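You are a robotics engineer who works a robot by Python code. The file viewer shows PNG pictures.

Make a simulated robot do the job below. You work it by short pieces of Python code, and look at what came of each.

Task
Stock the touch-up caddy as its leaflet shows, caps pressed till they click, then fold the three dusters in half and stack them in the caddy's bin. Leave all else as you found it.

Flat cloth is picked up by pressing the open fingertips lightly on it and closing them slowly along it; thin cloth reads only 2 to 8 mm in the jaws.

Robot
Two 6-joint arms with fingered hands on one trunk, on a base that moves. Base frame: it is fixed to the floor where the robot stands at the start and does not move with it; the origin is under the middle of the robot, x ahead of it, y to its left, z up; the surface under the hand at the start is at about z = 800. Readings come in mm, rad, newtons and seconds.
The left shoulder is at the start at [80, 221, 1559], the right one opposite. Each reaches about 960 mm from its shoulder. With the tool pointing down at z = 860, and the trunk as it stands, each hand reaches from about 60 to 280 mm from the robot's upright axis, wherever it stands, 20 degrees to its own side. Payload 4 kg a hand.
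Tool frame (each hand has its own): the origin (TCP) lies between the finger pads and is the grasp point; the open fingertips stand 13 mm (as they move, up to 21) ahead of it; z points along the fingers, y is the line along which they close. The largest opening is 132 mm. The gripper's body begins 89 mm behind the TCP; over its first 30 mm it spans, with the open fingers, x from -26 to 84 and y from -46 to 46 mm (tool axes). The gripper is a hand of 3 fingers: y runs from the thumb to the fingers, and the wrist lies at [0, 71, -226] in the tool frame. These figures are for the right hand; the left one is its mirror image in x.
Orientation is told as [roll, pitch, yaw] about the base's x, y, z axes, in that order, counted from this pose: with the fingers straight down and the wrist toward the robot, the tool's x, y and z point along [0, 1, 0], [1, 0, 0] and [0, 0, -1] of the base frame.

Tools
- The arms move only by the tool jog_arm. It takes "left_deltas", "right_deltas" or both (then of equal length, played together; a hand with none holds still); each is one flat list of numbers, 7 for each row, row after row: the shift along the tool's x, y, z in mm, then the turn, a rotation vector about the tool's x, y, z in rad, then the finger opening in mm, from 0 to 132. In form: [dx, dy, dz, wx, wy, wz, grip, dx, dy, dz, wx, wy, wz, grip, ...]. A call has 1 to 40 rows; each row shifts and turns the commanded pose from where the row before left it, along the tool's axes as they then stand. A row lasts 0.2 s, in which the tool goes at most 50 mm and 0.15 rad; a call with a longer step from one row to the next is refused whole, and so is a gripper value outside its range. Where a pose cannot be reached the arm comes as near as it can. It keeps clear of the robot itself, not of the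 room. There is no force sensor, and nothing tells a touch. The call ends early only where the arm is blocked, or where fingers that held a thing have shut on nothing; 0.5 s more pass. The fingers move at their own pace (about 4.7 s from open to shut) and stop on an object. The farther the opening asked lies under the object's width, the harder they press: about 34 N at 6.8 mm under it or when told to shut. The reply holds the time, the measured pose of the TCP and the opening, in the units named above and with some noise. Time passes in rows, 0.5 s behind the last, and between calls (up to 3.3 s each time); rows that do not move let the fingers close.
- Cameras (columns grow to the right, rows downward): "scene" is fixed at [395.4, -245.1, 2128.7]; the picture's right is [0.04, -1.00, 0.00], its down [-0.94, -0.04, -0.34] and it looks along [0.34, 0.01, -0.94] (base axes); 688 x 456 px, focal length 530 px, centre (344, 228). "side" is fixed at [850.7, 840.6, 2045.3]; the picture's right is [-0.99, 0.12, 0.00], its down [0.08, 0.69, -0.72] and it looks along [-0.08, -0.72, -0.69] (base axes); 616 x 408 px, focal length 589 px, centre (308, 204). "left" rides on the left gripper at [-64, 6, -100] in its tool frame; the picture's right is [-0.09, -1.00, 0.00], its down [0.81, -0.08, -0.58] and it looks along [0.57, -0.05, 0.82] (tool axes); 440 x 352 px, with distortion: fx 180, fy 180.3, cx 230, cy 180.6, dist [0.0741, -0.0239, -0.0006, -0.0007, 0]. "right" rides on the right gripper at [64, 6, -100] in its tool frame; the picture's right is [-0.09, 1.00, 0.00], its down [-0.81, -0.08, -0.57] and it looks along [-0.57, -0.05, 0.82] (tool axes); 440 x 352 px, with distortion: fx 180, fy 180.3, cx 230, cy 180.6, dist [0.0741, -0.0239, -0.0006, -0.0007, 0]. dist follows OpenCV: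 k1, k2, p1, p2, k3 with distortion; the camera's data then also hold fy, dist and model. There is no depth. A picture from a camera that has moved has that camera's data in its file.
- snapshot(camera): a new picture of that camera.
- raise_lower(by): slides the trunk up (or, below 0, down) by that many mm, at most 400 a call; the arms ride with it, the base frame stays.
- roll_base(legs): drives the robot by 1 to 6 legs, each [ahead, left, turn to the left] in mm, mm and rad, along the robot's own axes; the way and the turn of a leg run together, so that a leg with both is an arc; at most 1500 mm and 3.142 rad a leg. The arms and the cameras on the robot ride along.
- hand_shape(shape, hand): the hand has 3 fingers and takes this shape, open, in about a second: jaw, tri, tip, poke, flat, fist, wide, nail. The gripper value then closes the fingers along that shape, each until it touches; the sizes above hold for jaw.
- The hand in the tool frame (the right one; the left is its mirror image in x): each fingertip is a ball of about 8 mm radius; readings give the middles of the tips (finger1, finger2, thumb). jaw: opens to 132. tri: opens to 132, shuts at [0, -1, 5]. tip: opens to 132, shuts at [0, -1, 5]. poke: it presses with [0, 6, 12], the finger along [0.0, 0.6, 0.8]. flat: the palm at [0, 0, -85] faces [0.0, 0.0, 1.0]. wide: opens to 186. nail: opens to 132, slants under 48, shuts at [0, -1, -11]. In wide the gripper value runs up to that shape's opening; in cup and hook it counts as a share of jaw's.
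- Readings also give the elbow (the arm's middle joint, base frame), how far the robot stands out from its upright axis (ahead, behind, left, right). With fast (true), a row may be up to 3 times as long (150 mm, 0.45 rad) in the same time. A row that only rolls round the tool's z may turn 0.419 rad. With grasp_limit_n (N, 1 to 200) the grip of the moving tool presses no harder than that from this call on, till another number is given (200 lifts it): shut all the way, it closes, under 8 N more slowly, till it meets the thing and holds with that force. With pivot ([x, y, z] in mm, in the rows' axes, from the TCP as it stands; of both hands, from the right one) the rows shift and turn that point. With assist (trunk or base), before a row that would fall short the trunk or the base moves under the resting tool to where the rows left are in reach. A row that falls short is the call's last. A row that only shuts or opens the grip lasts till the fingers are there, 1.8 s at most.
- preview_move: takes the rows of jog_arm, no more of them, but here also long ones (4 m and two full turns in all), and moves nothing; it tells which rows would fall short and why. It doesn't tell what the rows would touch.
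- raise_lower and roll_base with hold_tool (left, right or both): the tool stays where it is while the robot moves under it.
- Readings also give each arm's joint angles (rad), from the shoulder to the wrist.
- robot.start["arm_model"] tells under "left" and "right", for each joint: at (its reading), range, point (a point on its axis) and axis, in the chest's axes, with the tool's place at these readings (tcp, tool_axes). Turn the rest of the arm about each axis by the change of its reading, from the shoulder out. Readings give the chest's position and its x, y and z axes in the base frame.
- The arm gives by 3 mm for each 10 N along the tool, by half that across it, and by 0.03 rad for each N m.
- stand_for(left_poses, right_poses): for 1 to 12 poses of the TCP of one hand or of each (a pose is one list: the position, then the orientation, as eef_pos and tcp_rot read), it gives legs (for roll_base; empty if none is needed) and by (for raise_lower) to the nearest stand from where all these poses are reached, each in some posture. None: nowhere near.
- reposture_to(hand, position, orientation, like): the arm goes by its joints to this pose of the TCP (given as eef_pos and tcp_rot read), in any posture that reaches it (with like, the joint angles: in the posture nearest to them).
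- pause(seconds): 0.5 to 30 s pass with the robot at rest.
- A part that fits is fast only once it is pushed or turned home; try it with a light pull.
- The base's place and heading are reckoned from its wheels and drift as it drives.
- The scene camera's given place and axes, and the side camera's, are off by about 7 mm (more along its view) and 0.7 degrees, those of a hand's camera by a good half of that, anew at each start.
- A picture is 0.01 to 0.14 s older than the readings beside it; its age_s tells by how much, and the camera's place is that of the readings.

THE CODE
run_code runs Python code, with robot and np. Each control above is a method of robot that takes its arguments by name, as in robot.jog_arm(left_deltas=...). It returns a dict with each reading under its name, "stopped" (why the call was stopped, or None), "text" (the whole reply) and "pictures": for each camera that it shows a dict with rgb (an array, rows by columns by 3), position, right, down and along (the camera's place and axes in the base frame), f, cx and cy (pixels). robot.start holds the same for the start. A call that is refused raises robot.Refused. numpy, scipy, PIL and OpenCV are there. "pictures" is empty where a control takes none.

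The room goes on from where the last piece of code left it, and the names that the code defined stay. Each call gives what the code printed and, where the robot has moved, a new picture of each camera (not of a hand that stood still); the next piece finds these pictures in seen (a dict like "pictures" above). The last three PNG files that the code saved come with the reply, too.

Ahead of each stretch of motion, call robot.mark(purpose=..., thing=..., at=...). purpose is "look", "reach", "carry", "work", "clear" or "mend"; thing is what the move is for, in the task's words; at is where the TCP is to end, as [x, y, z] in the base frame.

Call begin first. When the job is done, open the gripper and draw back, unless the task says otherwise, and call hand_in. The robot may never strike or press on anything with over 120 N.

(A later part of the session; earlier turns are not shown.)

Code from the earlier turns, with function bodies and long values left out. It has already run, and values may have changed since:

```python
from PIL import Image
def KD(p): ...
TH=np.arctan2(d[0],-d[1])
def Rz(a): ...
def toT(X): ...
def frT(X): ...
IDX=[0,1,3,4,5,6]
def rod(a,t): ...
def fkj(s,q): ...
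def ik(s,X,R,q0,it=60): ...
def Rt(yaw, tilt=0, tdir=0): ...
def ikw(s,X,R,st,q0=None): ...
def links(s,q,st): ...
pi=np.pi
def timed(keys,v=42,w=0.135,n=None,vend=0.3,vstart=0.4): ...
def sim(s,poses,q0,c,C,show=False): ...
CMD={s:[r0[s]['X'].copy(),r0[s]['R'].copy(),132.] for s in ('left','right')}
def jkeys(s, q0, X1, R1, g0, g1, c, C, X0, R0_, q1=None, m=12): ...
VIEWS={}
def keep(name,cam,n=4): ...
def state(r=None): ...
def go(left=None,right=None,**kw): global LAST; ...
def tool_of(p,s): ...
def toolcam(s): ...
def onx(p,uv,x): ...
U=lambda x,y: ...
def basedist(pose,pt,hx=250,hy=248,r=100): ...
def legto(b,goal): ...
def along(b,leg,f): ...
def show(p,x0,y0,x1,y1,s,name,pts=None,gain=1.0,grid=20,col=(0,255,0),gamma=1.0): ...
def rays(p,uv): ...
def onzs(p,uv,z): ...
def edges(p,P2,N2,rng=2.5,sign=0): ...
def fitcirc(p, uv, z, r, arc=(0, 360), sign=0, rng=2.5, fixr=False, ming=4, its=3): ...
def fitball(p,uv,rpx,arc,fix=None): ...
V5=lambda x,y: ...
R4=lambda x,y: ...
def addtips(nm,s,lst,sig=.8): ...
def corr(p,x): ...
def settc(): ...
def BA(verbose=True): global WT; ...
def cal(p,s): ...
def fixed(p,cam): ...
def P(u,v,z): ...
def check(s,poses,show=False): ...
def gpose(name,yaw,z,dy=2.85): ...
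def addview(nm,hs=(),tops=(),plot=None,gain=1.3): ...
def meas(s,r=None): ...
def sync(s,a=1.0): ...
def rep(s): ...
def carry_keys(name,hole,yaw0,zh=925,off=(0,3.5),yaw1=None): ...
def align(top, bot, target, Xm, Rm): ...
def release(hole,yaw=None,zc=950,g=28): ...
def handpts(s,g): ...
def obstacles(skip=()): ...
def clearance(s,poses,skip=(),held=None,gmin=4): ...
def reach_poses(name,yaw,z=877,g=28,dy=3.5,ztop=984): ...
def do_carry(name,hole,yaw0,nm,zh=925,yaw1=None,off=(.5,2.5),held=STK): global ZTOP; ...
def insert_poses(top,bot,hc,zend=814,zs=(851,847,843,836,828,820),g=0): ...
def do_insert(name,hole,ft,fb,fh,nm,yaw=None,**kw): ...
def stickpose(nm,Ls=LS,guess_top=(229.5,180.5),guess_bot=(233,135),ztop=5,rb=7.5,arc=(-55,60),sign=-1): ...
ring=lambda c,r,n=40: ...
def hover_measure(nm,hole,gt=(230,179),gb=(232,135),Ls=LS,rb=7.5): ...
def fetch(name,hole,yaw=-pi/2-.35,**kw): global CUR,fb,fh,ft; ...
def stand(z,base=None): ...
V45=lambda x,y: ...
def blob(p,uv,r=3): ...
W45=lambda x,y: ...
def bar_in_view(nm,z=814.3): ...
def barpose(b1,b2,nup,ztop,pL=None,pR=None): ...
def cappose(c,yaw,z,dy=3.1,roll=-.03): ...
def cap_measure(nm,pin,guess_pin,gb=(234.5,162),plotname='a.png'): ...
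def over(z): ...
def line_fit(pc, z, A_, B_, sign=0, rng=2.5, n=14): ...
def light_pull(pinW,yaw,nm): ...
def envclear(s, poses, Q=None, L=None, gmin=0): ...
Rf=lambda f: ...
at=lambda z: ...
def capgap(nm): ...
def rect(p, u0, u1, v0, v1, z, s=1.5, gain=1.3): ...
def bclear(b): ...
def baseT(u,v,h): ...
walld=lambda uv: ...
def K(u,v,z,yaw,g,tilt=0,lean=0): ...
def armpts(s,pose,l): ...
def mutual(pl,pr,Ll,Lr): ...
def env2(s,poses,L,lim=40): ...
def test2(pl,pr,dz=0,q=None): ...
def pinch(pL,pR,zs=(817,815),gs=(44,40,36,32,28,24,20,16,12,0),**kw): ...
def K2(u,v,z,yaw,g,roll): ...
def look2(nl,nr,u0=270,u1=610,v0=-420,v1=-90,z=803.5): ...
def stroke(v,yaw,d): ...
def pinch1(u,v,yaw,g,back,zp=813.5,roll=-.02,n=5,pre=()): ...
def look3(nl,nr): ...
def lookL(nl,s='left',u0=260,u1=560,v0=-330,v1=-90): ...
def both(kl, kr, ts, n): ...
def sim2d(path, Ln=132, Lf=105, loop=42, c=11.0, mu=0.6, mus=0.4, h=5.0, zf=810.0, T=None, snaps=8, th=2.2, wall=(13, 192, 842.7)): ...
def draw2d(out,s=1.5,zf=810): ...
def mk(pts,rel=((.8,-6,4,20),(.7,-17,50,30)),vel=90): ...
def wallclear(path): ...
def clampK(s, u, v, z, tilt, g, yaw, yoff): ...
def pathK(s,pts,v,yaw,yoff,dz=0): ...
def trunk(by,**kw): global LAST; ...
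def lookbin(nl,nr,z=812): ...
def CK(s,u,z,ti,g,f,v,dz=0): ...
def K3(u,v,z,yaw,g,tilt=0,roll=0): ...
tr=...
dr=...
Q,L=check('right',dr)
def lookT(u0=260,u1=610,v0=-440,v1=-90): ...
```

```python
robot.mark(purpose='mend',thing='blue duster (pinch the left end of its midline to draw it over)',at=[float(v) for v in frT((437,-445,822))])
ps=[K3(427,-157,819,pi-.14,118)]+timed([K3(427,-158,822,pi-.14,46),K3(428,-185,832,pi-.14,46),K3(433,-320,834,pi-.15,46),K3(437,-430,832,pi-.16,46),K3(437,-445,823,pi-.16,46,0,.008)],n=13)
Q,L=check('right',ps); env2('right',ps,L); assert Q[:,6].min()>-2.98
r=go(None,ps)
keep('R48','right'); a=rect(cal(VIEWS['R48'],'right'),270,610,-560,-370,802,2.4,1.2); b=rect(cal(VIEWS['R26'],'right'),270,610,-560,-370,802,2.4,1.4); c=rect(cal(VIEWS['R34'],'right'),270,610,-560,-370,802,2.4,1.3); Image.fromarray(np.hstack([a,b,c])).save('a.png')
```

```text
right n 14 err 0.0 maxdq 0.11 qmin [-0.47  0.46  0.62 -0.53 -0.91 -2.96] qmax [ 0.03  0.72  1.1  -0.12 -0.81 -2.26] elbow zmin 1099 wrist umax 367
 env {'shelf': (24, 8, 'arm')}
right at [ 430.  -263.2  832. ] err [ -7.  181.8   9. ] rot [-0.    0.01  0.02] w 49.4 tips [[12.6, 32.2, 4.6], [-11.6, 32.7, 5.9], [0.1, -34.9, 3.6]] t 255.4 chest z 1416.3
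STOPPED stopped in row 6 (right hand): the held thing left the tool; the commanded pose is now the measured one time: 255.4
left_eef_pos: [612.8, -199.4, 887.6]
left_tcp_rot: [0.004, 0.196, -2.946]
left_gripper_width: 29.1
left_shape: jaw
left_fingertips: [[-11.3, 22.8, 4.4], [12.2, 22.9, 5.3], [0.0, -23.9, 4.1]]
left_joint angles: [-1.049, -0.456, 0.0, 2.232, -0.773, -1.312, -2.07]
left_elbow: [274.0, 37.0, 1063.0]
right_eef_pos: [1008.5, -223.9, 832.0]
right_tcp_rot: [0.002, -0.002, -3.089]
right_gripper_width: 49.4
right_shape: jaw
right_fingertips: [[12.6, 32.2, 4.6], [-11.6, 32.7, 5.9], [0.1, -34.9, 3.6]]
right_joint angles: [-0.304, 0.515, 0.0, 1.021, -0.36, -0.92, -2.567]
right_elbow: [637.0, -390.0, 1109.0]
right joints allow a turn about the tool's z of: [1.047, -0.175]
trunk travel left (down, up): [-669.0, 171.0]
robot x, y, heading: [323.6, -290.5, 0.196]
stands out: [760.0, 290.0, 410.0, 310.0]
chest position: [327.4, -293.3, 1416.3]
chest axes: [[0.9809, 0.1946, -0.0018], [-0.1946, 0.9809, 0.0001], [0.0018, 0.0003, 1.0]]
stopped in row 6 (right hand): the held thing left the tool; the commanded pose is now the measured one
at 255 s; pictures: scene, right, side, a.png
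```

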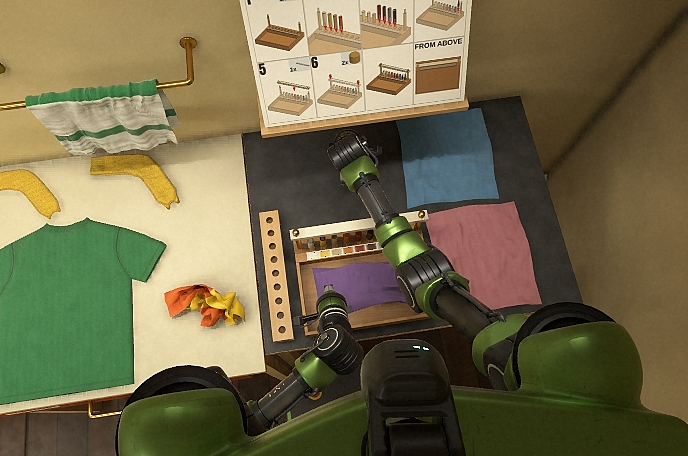

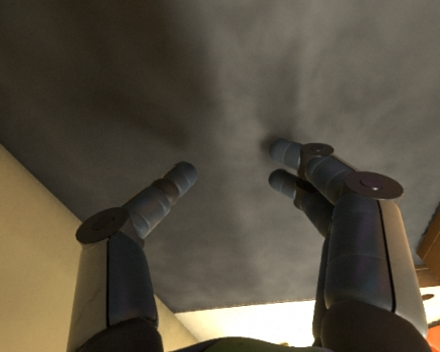

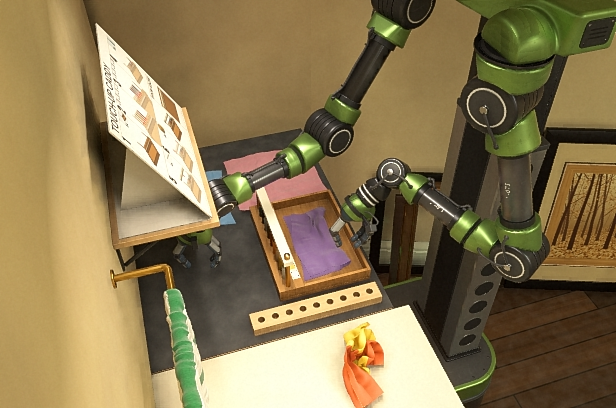

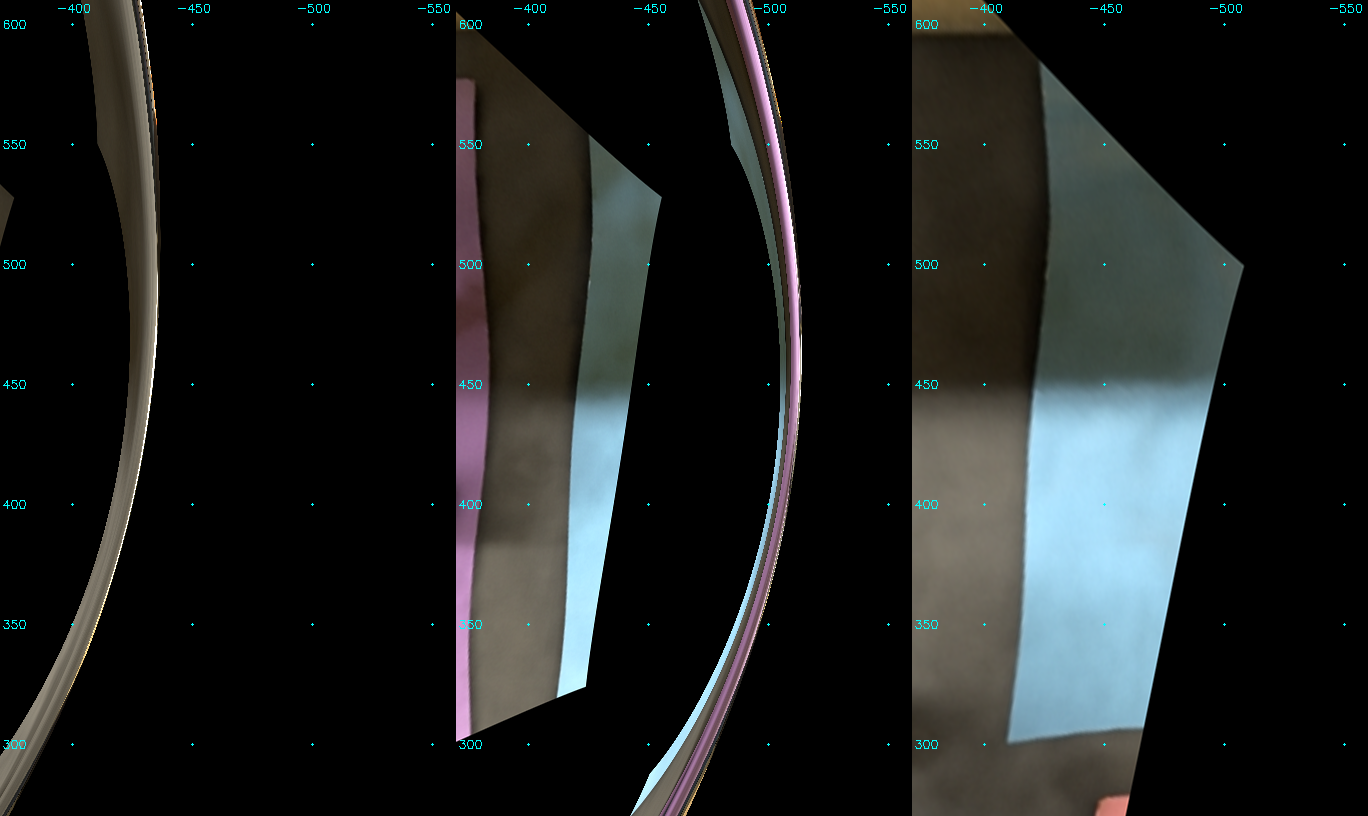

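```python
sync('right'); CMD['right'][2]=46
ps=timed([tuple(CMD['right']),K3(434,-350,834,pi-.15,46),K3(437,-430,832,pi-.16,46),K3(437,-445,823,pi-.16,46,0,.008)],v=40)
r=go(None,ps)
keep('R48','right'); a=rect(cal(VIEWS['R48'],'right'),270,610,-560,-370,802,2.4,1.3); b=rect(cal(VIEWS['L23'],'left'),270,610,-560,-370,802,2.4,1.4); c=rect(fixed(keep('sc','scene',8),'scene'),270,610,-560,-370,802,2.4,1.4); Image.fromarray(np.hstack([a,b,c])).save('a.png')
```

```text
right at [ 436.8 -444.8  824.2] err [-0.2  0.2  1.2] rot [0.    0.001 0.001] w 46.7 tips [[12.4, 30.9, 4.5], [-11.7, 31.3, 4.5], [0.1, -32.4, 4.4]] t 258.0 chest z 1416.3
at 258 s; pictures: scene, right, side, a.png
```

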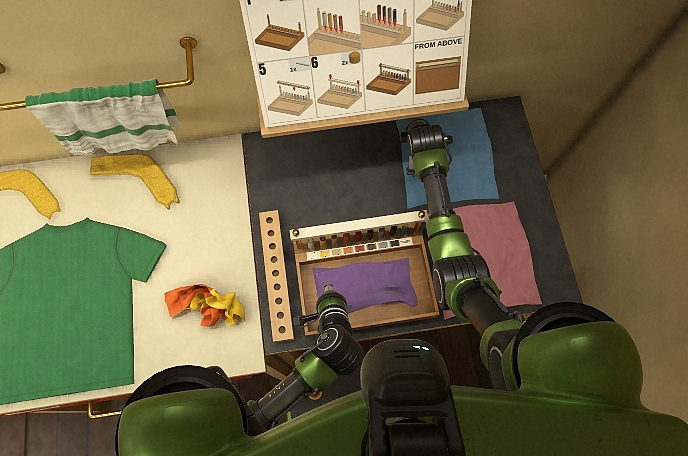

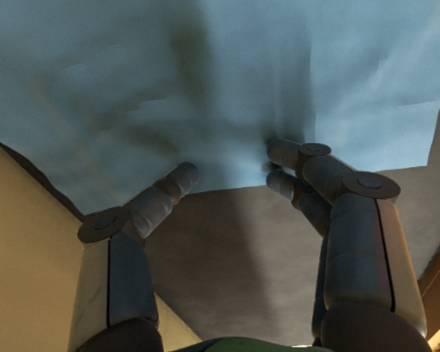

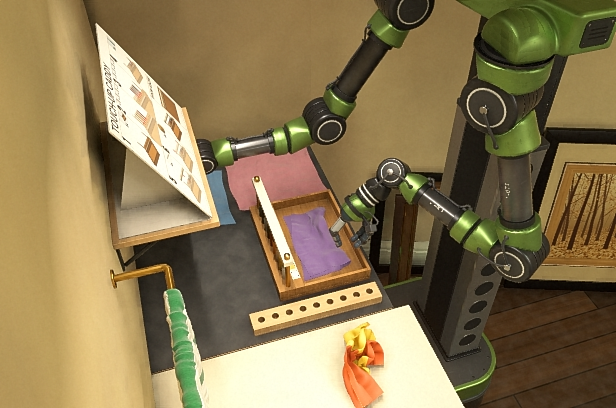

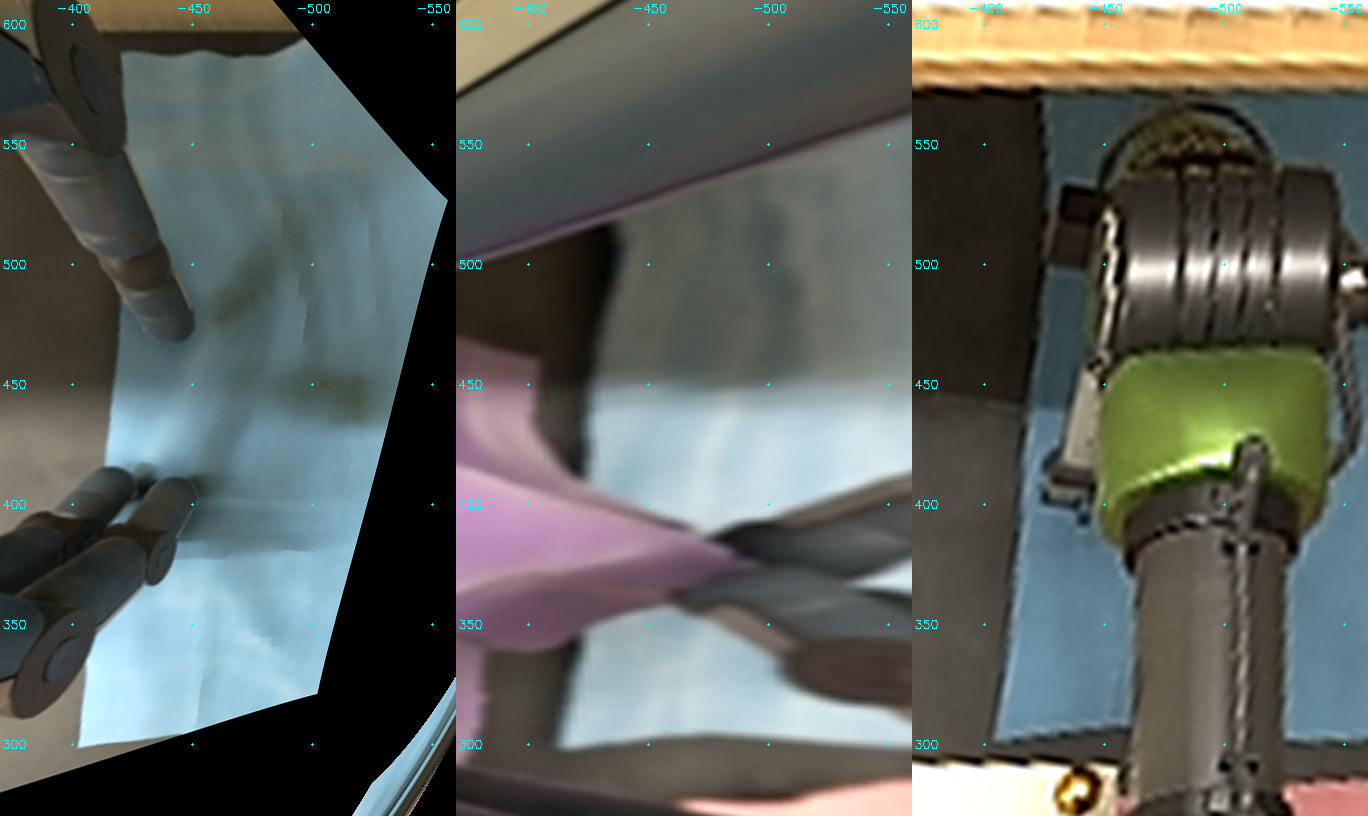

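```python
robot.mark(purpose='reach',thing='blue duster (pinch the left end of its midline)',at=[float(v) for v in frT((438.5,-445,811))])
ps=[K3(438.7,-445.5,z,pi-.16,g,0,.005) for z,g in [(816,46),(810.5,46),(810.3,46),(810.3,0)]]
r=go(None,ps)
def lookR(nm,u0,u1,v0,v1,s='right'):
    keep(nm,s); a=rect(cal(VIEWS[nm],s),u0,u1,v0,v1,802,2.2,1.3); c=rect(fixed(keep('sc','scene',8),'scene'),u0,u1,v0,v1,802,2.2,1.4); Image.fromarray(np.hstack([a,c])).save('a.png')
    show(VIEWS[nm],20,70,440,270,3,'b.png',gain=1.4)
lookR('R49',270,610,-680,-370)
```

```text
right at [ 438.2 -445.4  813.5] err [-0.5  0.1  3.2] rot [0.002 0.001 0.002] w 14.6 tips [[12.0, 17.0, 4.2], [-12.0, 20.4, 3.0], [-0.3, 0.8, 0.8]] t 261.4 chest z 1416.3
at 262 s; pictures: scene, right, side, a.png, b.png
```

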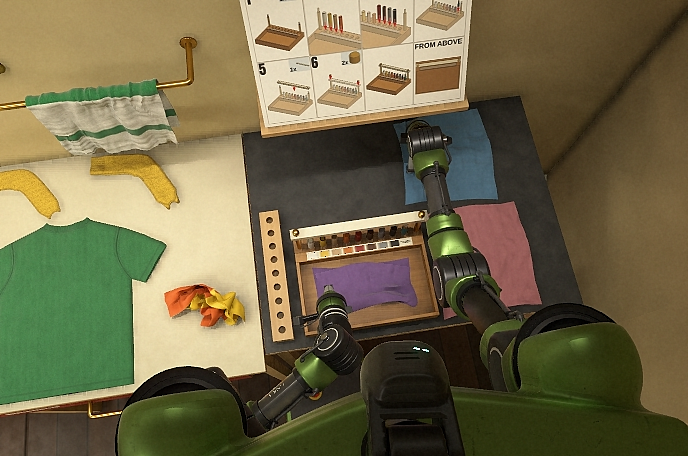

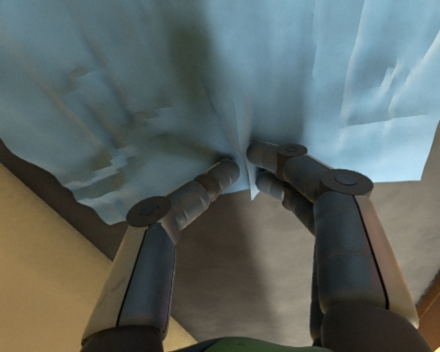

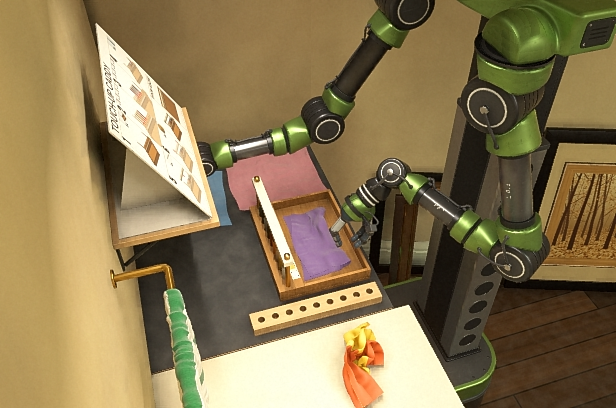

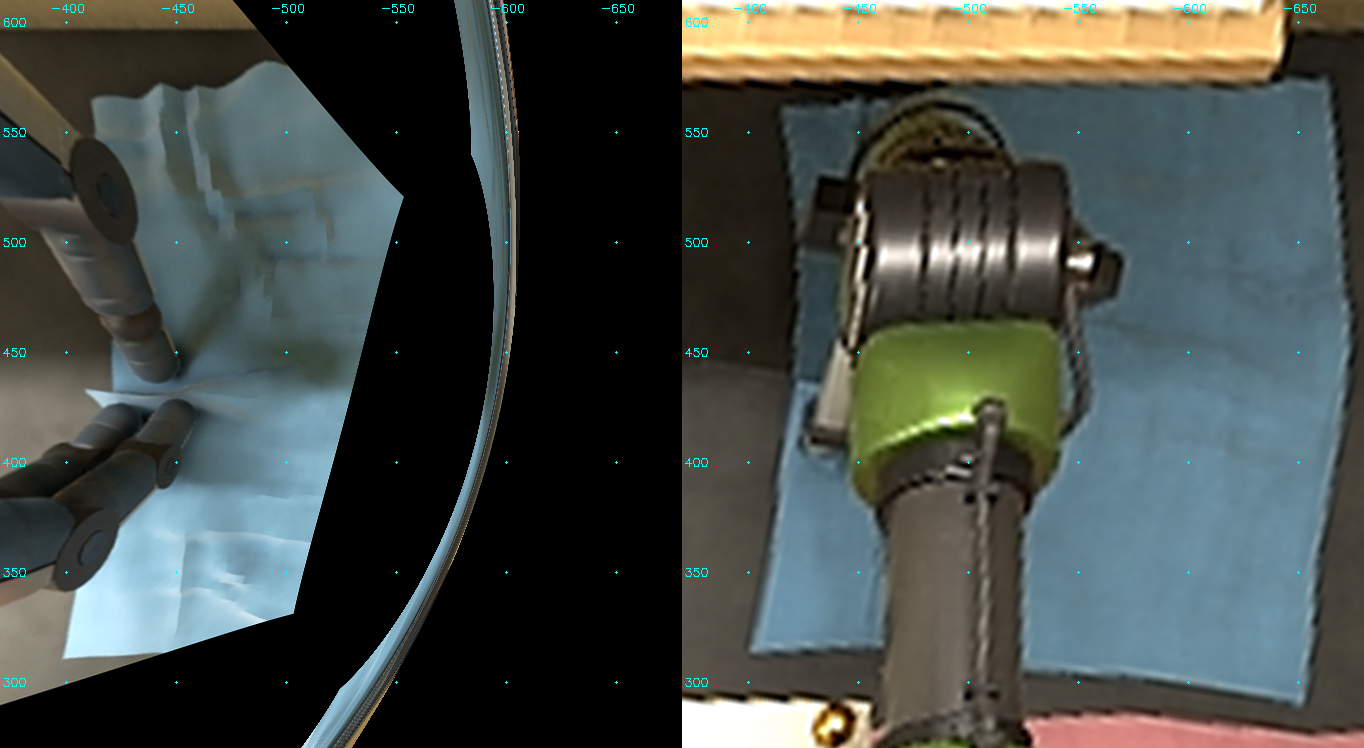

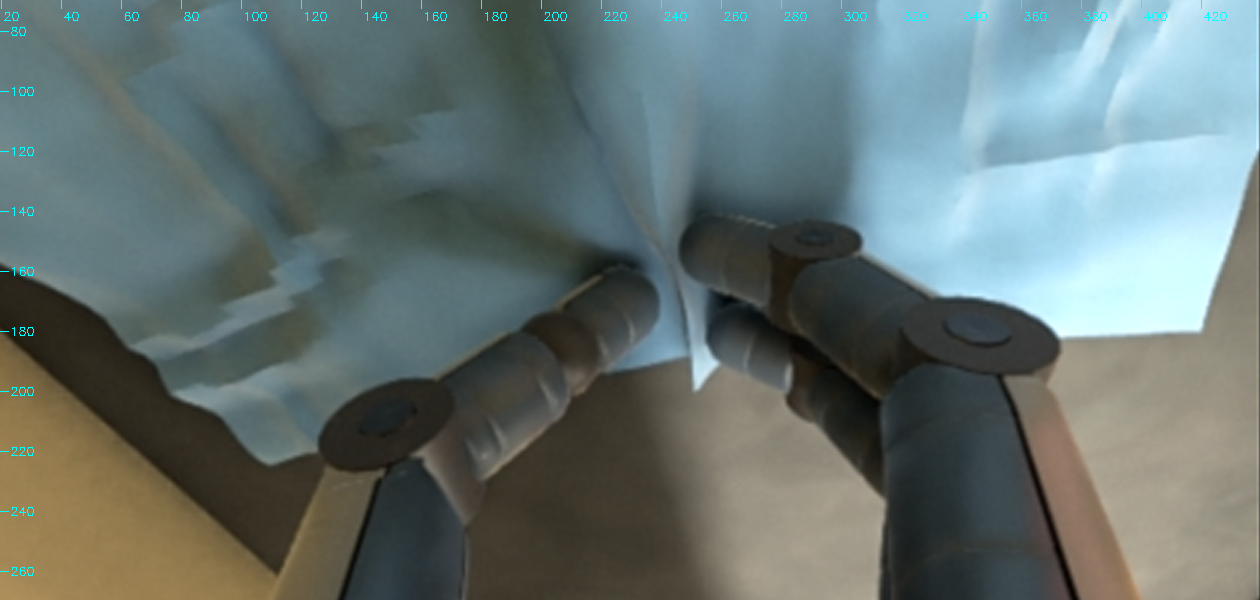

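```python
robot.mark(purpose='carry',thing='blue duster (draw it over to where both hands reach it)',at=[float(v) for v in frT((432,-152,820))])
ps=[K3(u,v,z,pi-.15,0,0,.005) for u,v,z in [(438.5,-444,816),(438,-437,819),(437.5,-423,820),(437,-404,820),(436.5,-385,820)]]
r=go(None,ps)
lookR('R50',270,610,-680,-330)
```

```text
right at [ 436.  -384.9  821.6] err [-0.5  0.1  1.6] rot [-0.002  0.    -0.002] w 2.9 tips [[11.9, 16.1, 4.8], [-11.8, 18.0, 3.7], [-0.8, 2.1, 3.5]] t 263.1 chest z 1416.3
at 263 s; pictures: scene, right, side, a.png, b.png
```

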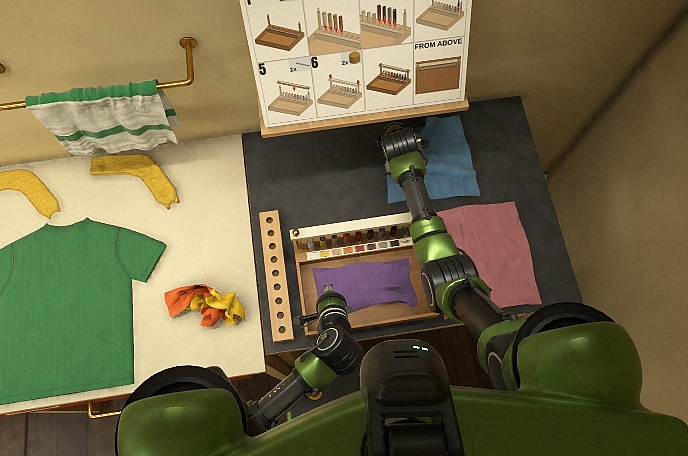

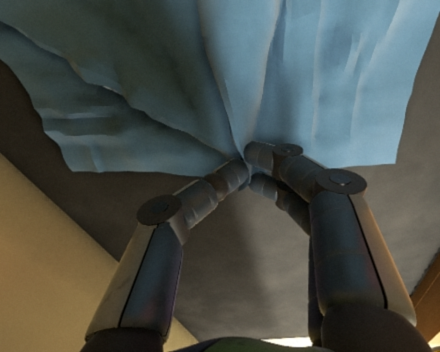

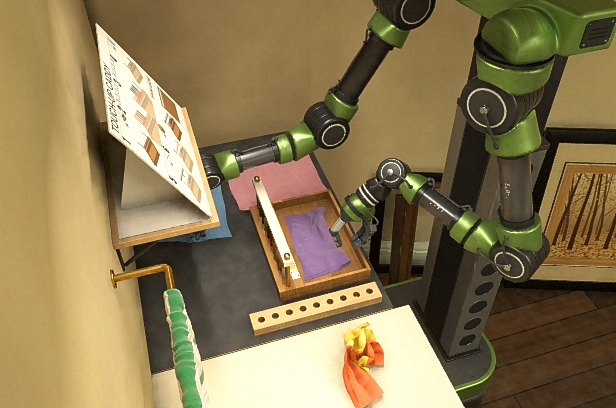

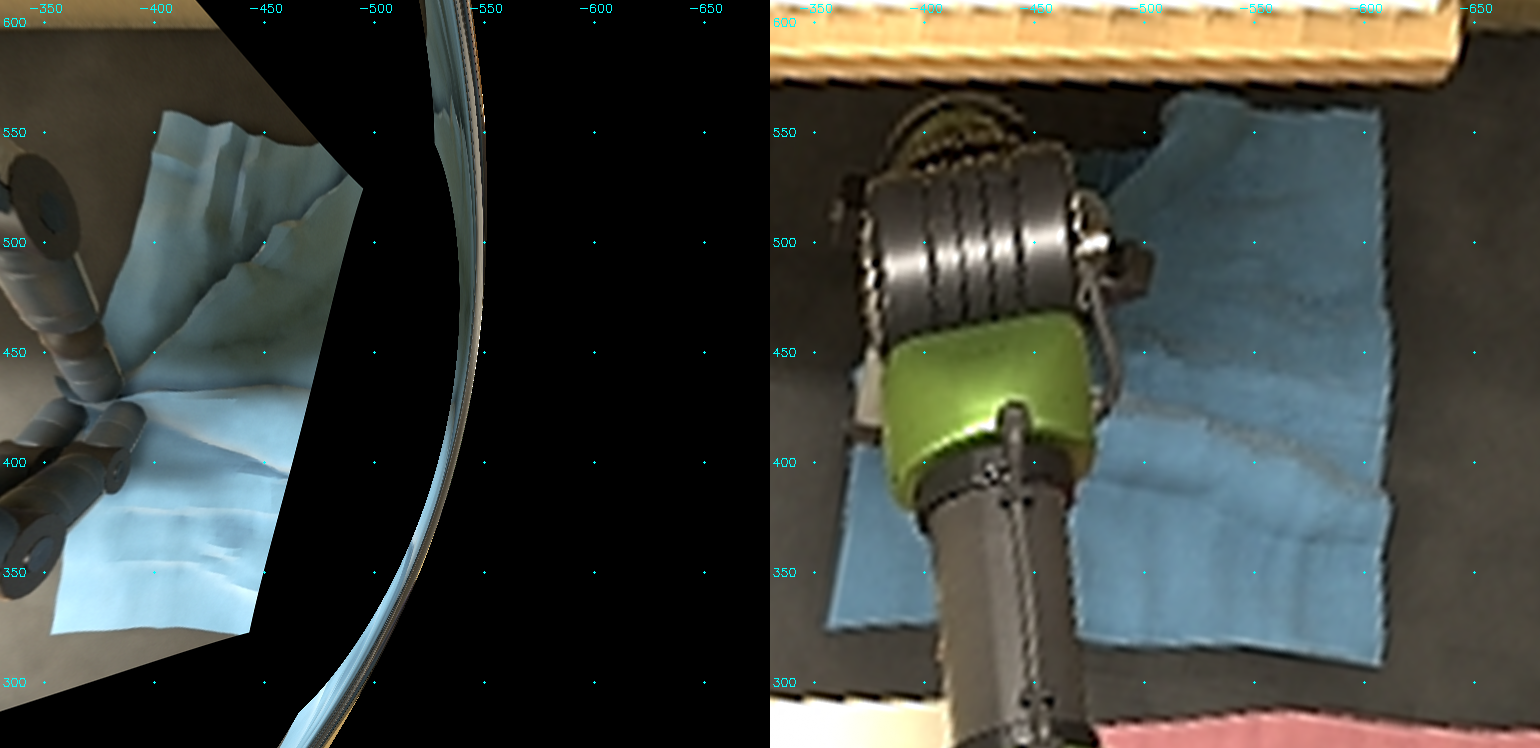

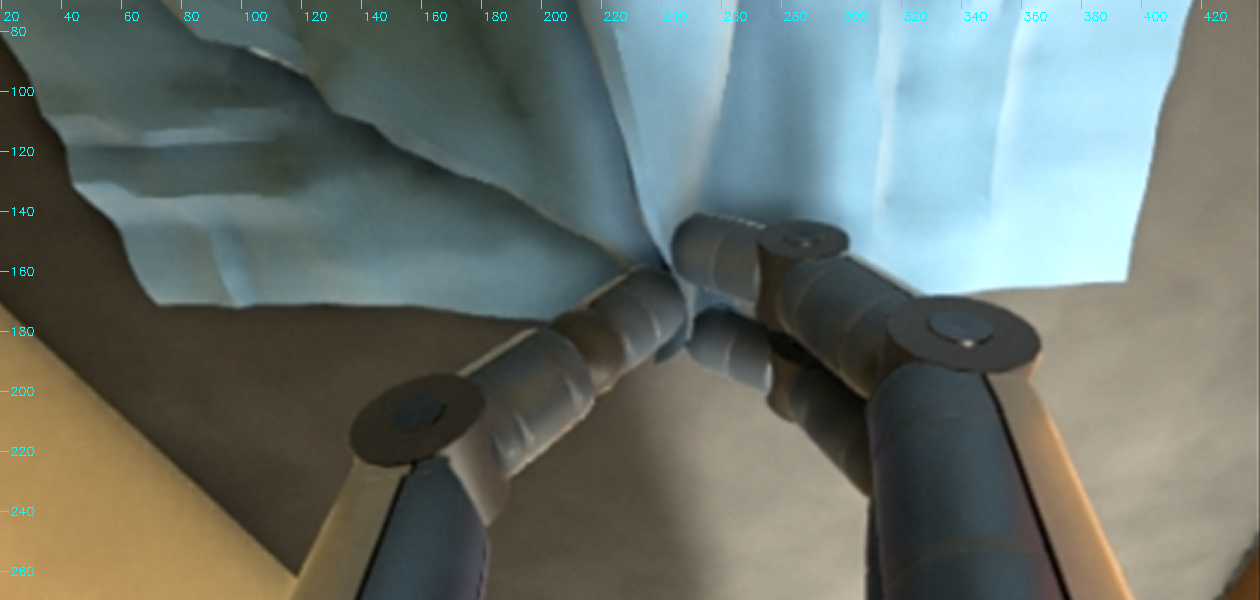

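```python
st_=state()
for z in (1240,1270,1300,1330):
    for nm,s,pt,yaw in [('L','left',(430,-386,812),-pi),('L','left',(430,-386,812),-pi-.15),('R','right',(425,-583,812),pi-.33),('R','right',(425,-583,812),pi-.36),('R','right',(425,-575,812),pi-.33)]:
        sols=ikw(s,frT(pt),Rt(yaw),stand(z))
        print(z,nm,pt,round(yaw,2),[(q[IDX].round(2).tolist(),toT(links(s,q,stand(z))[3]).round(0).tolist()) for q in sols if q[5]<0])
keep('sc','scene',16); show(VIEWS['sc'],385,105,495,215,9,'a.png',gain=1.9,grid=10)
```

```text
1240 L (430, -386, 812) -3.14 [([-0.66, 0.97, 0.64, -0.46, -1.08, -2.38], [87.0, -177.0, 1060.0])]
1240 L (430, -386, 812) -3.29 [([-0.65, 0.94, 0.71, -0.36, -1.04, -2.56], [85.0, -169.0, 1048.0])]
1240 R (425, -583, 812) 2.81 []
1240 R (425, -583, 812) 2.78 []
1240 R (425, -575, 812) 2.81 []
1270 L (430, -386, 812) -3.14 [([-0.66, 1.0, 0.5, -0.49, -0.98, -2.32], [91.0, -180.0, 1099.0])]
1270 L (430, -386, 812) -3.29 [([-0.65, 0.96, 0.59, -0.38, -0.95, -2.52], [87.0, -171.0, 1084.0])]
1270 R (425, -583, 812) 2.81 []
1270 R (425, -583, 812) 2.78 []
1270 R (425, -575, 812) 2.81 []
1300 L (430, -386, 812) -3.14 []
1300 L (430, -386, 812) -3.29 [([-0.65, 1.02, 0.38, -0.43, -0.81, -2.44], [95.0, -178.0, 1134.0])]
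1300 R (425, -583, 812) 2.81 []
1300 R (425, -583, 812) 2.78 []
1300 R (425, -575, 812) 2.81 []
1330 L (430, -386, 812) -3.14 []
1330 L (430, -386, 812) -3.29 []
1330 R (425, -583, 812) 2.81 []
1330 R (425, -583, 812) 2.78 []
1330 R (425, -575, 812) 2.81 []
at 263 s; pictures: a.png
```

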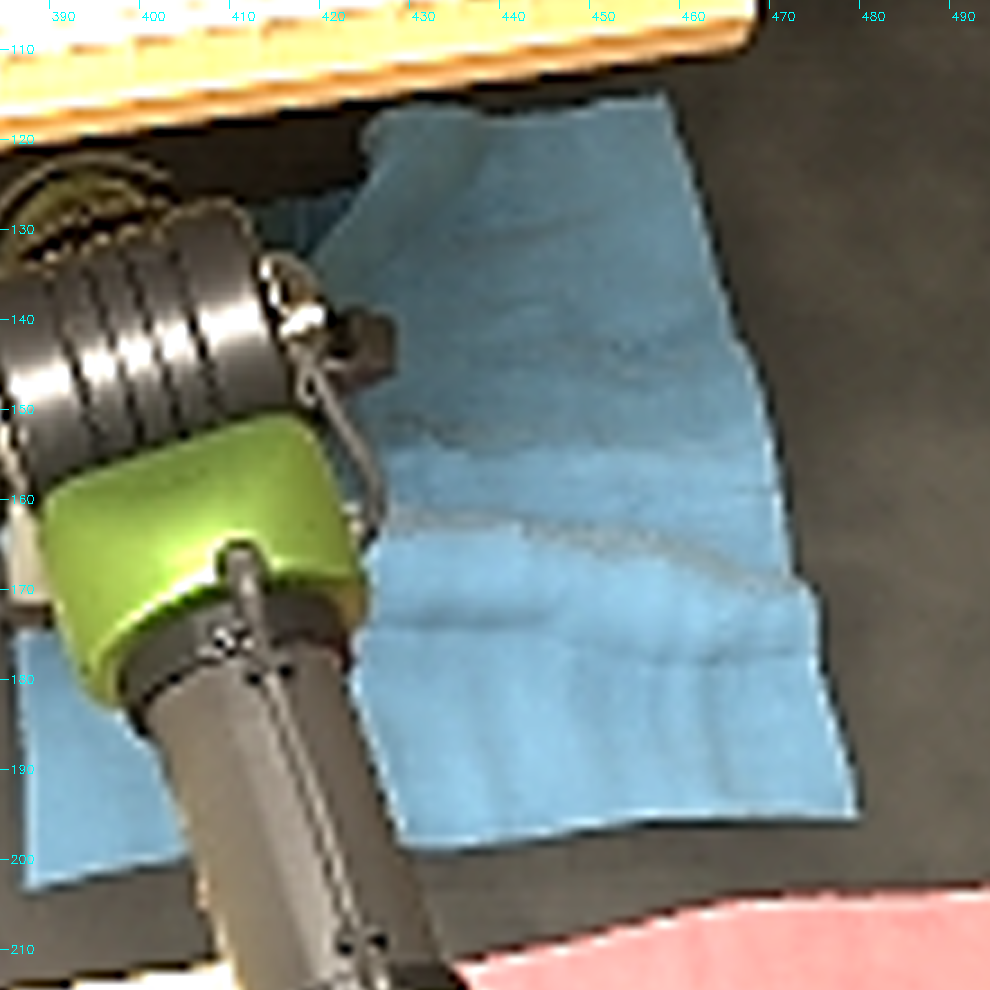

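```python
def mintw(pt,z,lean=0,lim=-2.96):
    q=np.array([0,.5,0,1.1,-.3,-1,-2.5])
    for t in np.arange(.7,-.3,-.01):
        q,e,er=ikw('right',frT(pt),rod(Rz(TH)[:,0],lean)@Rt(pi-t),stand(z),q)
        if e>1 or er>.01 or q[6]<lim: return round(t+.01,2)
    return -.3
def maxz(pt,yaw=-pi,q4=.42):
    q=np.array([-.6,.9,0,1.,-.4,-1,-2.4])
    for z in np.arange(1150,1560,5):
        q,e,er=ikw('left',frT(pt),Rt(yaw),stand(z),q)
        if e>1 or q[3]<q4: return z-5
for uL,vL in [(430,-385),(430,-340),(450,-320),(430,-290),(450,-270),(430,-250),(430,-220)]:
    z=maxz((uL,vL,812),-pi-.1); print((uL,vL),'trunk<=',z,'right twist',mintw((428,vL-198,812),min(z,1416)),[mintw((428,vL-198,812),min(z,1416),l) for l in (-.1,.1)])
```

```text
(430, -385) trunk<= 1290 right twist 0.43 [np.float64(0.42), np.float64(0.44)]
(430, -340) trunk<= 1350 right twist 0.34 [np.float64(0.32), np.float64(0.37)]
(450, -320) trunk<= 1340 right twist 0.31 [np.float64(0.29), np.float64(0.34)]
(430, -290) trunk<= 1400 right twist 0.25 [np.float64(0.21), np.float64(0.28)]
(450, -270) trunk<= 1385 right twist 0.22 [np.float64(0.19), np.float64(0.25)]
(430, -250) trunk<= 1430 right twist 0.18 [np.float64(0.13), np.float64(0.22)]
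(430, -220) trunk<= 1450 right twist 0.13 [np.float64(0.09), np.float64(0.17)]
at 263 s; pictures: none, as the robot has not moved
```

```python
TW=.42
pr=[K3(436,-385,820,pi-.15,16,0,.005),K3(436.5,-385,823,pi-.15,16),K3(437,-385,830,pi-.15,16)]+timed([K3(437,-385,830,pi-.15,16),K3(437,-395,840,pi-.16,20),K3(431,-480,841,pi-.3,26),K3(423,-570,839,pi-TW,30),K3(421,-583,833,pi-TW,30)],n=12)
pl=timed([tuple(CMD['left']),K3(95,-165,965,-pi,32,.14),K3(195,-175,1005,-pi,36,.08),K3(285,-200,1018,-pi-.05,40,.04),K3(315,-225,1018,-pi-.08,42,.04)],n=len(pr))
q=test2(pl,pr)
st_=state(); DZ=-132
ps=[(pl[-1][0]+[0,0,dz],pl[-1][1],42) for dz in np.linspace(0,DZ,12)]; L=[toT(fkj('left',q['left'])[2]@st_['C'].T+st_['chest']+[0,0,dz]) for dz in np.linspace(0,DZ,12)]; env2('left',ps,L)
qr=q['right']
for dz in np.linspace(0,DZ,5):
    qr,e,er=ik('right',st_['C'].T@(pr[-1][0]-st_['chest']-[0,0,dz]),st_['C'].T@pr[-1][1],qr); print(dz,qr.round(2),round(e,1),toT(fkj('right',qr)[2][3]@st_['C'].T+st_['chest']+[0,0,dz]).round(0))
pl2=timed([ps[-1],K3(345,-275,858,-pi-.1,44),K3(392,-345,840,-pi-.12,44),K3(425,-380,838,-pi-.13,44),K3(430,-386,833,-pi-.13,44)],v=40)
test2(pl2,[pr[-1]],DZ,dict(left=q['left'],right=qr));
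```

```text
left n 15 err 0.0 maxdq 0.10 qmin [-1.01 -0.43  1.78 -0.74 -1.56 -2.78] qmax [-0.52  0.37  2.35 -0.3  -1.33 -2.13] elbow zmin 1040 wrist umax 236
 env {'shelf': (26, 14, 'arm'), 'leaflet': (40, 14, 'arm')}
right n 15 err 0.0 maxdq 0.04 qmin [-0.08  0.45  1.05 -0.2  -0.92 -2.91] qmax [ 0.25  0.48  1.14 -0.15 -0.84 -2.82] elbow zmin 1096 wrist umax 367
 env {'shelf': (17, 5, 'arm'), 'leaflet': (39, 5, 'arm')}
mutual [132. 129. 125. 128. 137. 147. 159. 172. 186. 201. 214. 222. 225. 226. 226.]
 env {'shelf': (26, 0, 'arm'), 'leaflet': (40, 0, 'arm'), 'bar': (9, 10, 'hand'), 'block': (39, 11, 'hand'), 'sticks': (14, 11, 'hand')}
0.0 [ 0.25  0.48  0.    1.07 -0.15 -0.87 -2.91] 0.0 [  25. -471. 1103.]
-33.0 [ 0.25  0.47  0.    1.18 -0.14 -0.97 -2.93] 0.0 [  23. -471. 1068.]
-66.0 [ 0.25  0.48  0.    1.27 -0.13 -1.06 -2.95] 0.0 [  23. -471. 1035.]
-99.0 [ 0.25  0.49  0.    1.35 -0.12 -1.15 -2.96] 0.0 [  27. -472. 1005.]
-132.0 [ 0.25  0.51  0.    1.42 -0.12 -1.24 -2.97] 0.0 [  33. -473.  976.]
left n 7 err 0.1 maxdq 0.21 qmin [-0.64  0.41  0.62 -0.39 -1.44 -2.75] qmax [-0.55  0.95  1.7  -0.3  -0.97 -2.51] elbow zmin 956 wrist umax 360
 env {'shelf': (23, 5, 'arm'), 'bar': (22, 0, 'hand'), 'block': (38, 0, 'hand'), 'sticks': (24, 0, 'hand')}
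right n 1 err 0.0 maxdq 0.00 qmin [ 0.25  0.51  1.42 -0.12 -1.24 -2.97] qmax [ 0.25  0.51  1.42 -0.12 -1.24 -2.97] elbow zmin 976 wrist umax 356
 env {'shelf': (37, 0, 'arm')}
mutual [196. 172. 146. 119.  91.  72.  61.]
at 263 s; pictures: none, as the robot has not moved
```

```python
robot.mark(purpose='reach',thing='blue duster (both ends of its midline)',at=[float(v) for v in frT((421,-583,833))])
pl=timed([tuple(CMD['left']),K3(95,-165,965,-pi,32,.14),K3(195,-175,1005,-pi,34,.08),K3(290,-205,1018,-pi-.05,36,.04),K3(322,-232,1018,-pi-.08,36,.04)],n=len(pr))
r=go(pl,pr)
assert not r['stopped']
trunk(-132,hold_tool='right'); CMD['left'][0]=CMD['left'][0]+[0,0,-132]; rep('left')
keep('R51','right',6); keep('L42','left',6)
a=rect(cal(VIEWS['R51'],'right'),280,590,-650,-330,802,2.1,1.3); b=rect(fixed(keep('sc','scene',8),'scene'),280,590,-650,-330,802,2.1,1.5); Image.fromarray(np.hstack([a,b])).save('a.png')
show(VIEWS['R51'],20,70,440,340,3,'b.png',gain=1.4)
```

```text
left at [ 321.9 -232.5 1017.4] err [-0.1 -0.5 -0.6] rot [ 0.002  0.003 -0.001] w 33.7 tips [[-11.9, 24.7, 5.5], [11.7, 24.8, 5.9], [0.4, -26.7, 3.9]] t 267.3 chest z 1416.3
right at [ 420.5 -583.9  834.3] err [-0.5 -0.9  1.3] rot [ 0.003  0.001 -0.003] w 27.8 tips [[12.3, 23.8, 6.2], [-12.4, 22.8, 5.8], [0.6, -23.9, 4.5]] t 267.3 chest z 1416.3
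trunk rose -131.7 None
 meas [ 322.13 -231.92  886.4 ] err [   0.13    0.08 -131.6 ] [ 0.002  0.003 -0.001]
 meas [ 420.26 -584.15  834.5 ] err [-0.74 -1.15  1.5 ] [ 0.003  0.001 -0.003]
 meas [ 322.13 -231.92  886.4 ] err [0.13 0.08 0.4 ] [ 0.002  0.003 -0.001]
at 270 s; pictures: scene, right, left, side, a.png, b.png
```

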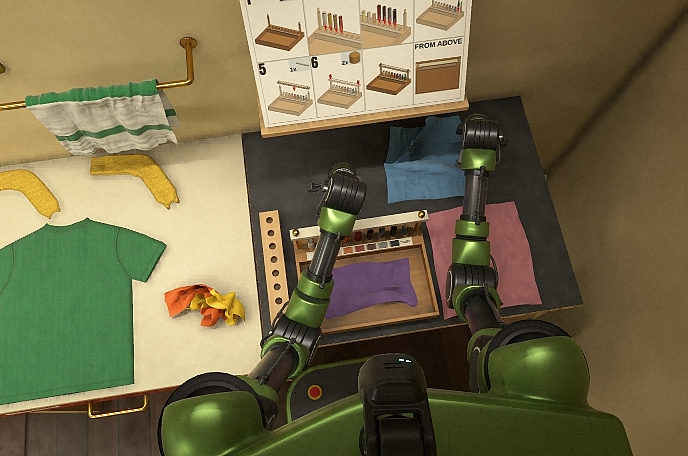

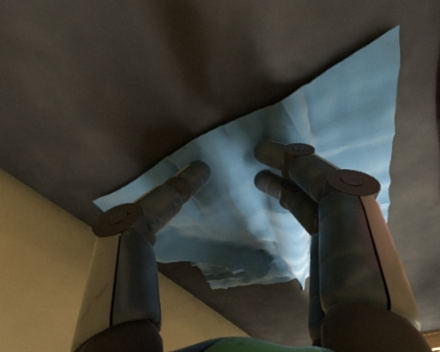

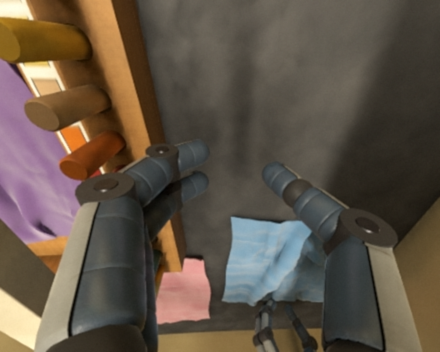

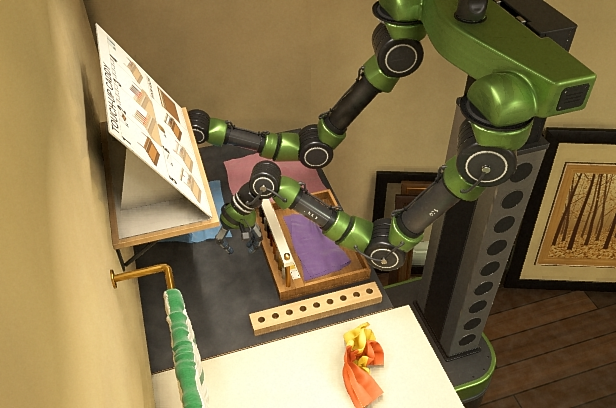

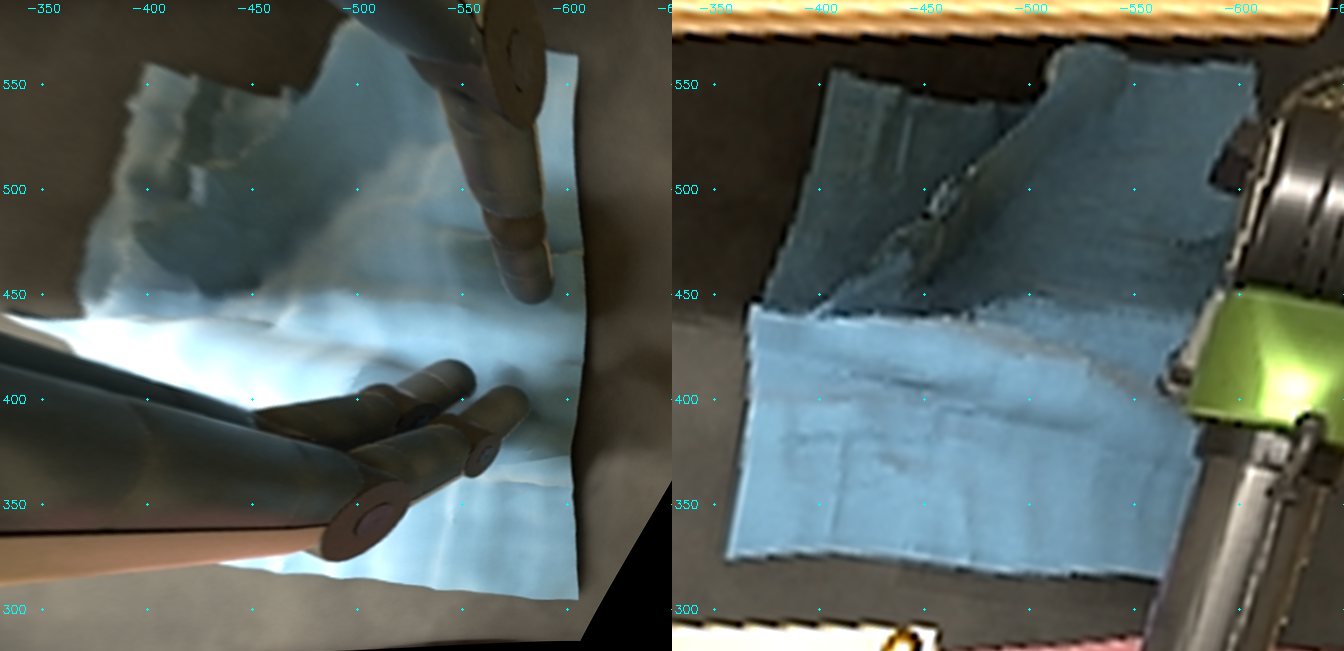

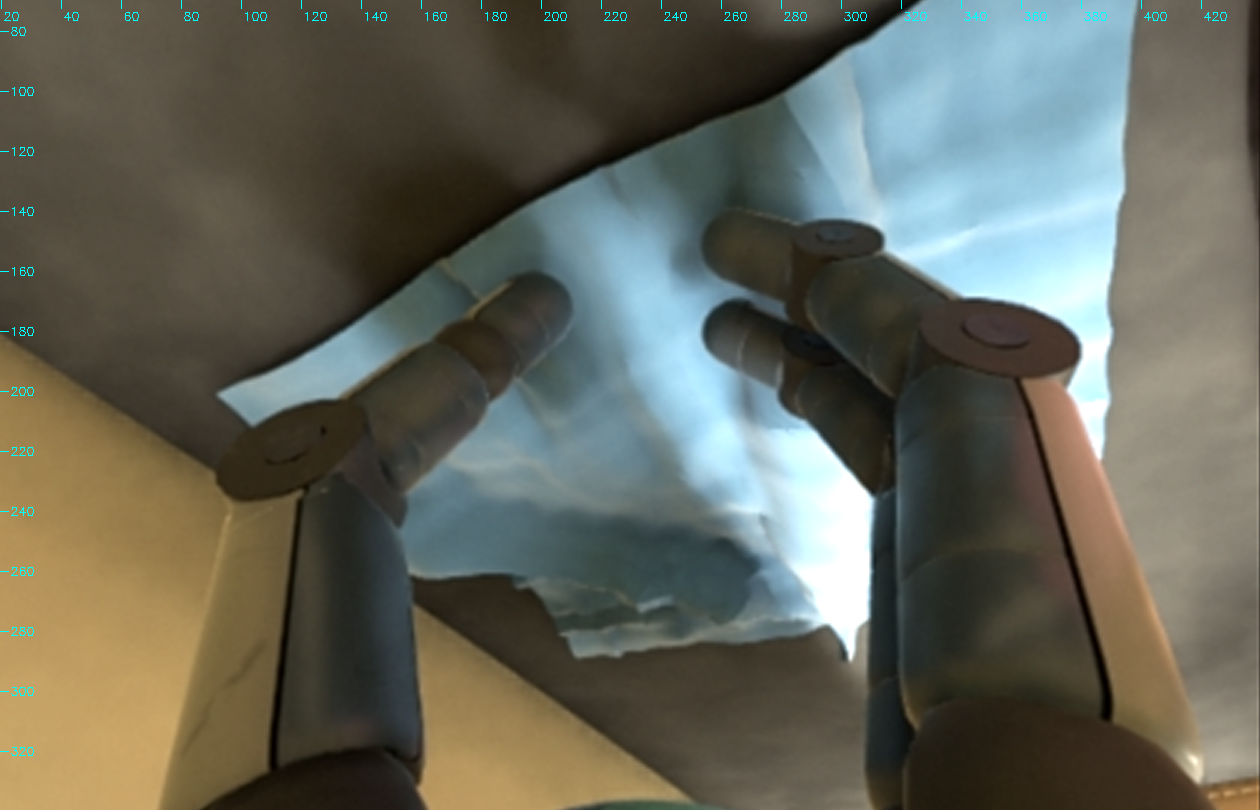

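```python
robot.mark(purpose='reach',thing='blue duster (left end of its midline)',at=[float(v) for v in frT((434,-391,834))])
pl2=timed([tuple(CMD['left']),K3(347,-280,858,-pi-.1,40),K3(395,-350,840,-pi-.13,44),K3(428,-385,839,-pi-.15,44),K3(434,-391,836,-pi-.15,44)],v=38)
q=test2(pl2,[tuple(CMD['right'])]); assert q['left'][3]>.3
r=go(pl2,None)
keep('L43','left',8); keep('R52','right',8)
a=rect(cal(VIEWS['L43'],'left'),280,590,-650,-330,802,2.1,1.3); b=rect(cal(VIEWS['R52'],'right'),280,590,-650,-330,802,2.1,1.3); Image.fromarray(np.hstack([a,b])).save('a.png')
show(VIEWS['L43'],20,70,440,340,3,'b.png',gain=1.4)
a=show(VIEWS['L43'],150,265,310,335,8,'c.png',gain=1.2,grid=10); b=show(VIEWS['R52'],190,250,350,320,8,'c.png',gain=1.3,grid=10); Image.fromarray(np.vstack([a,b])).save('c.png')
```

```text
left n 7 err 0.1 maxdq 0.21 qmin [-0.64  0.42  0.58 -0.38 -1.44 -2.74] qmax [-0.55  0.97  1.67 -0.3  -0.95 -2.53] elbow zmin 959 wrist umax 364
 env {'shelf': (22, 5, 'arm'), 'bar': (28, 0, 'hand'), 'sticks': (30, 0, 'hand')}
right n 1 err 0.1 maxdq 0.03 qmin [ 0.25  0.5   1.42 -0.12 -1.24 -2.97] qmax [ 0.25  0.5   1.42 -0.12 -1.24 -2.97] elbow zmin 975 wrist umax 356
 env {'shelf': (37, 0, 'arm')}
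mutual [191. 166. 141. 115.  87.  69.  58.]
left at [ 433.6 -390.4  835.4] err [-0.4  0.6 -0.6] rot [-0.    -0.002  0.006] w 41.9 tips [[-12.1, 29.8, 6.0], [11.9, 29.9, 6.1], [0.4, -30.8, 3.9]] t 272.5 chest z 1284.7
at 272 s; pictures: scene, left, side, a.png, b.png, c.png
```

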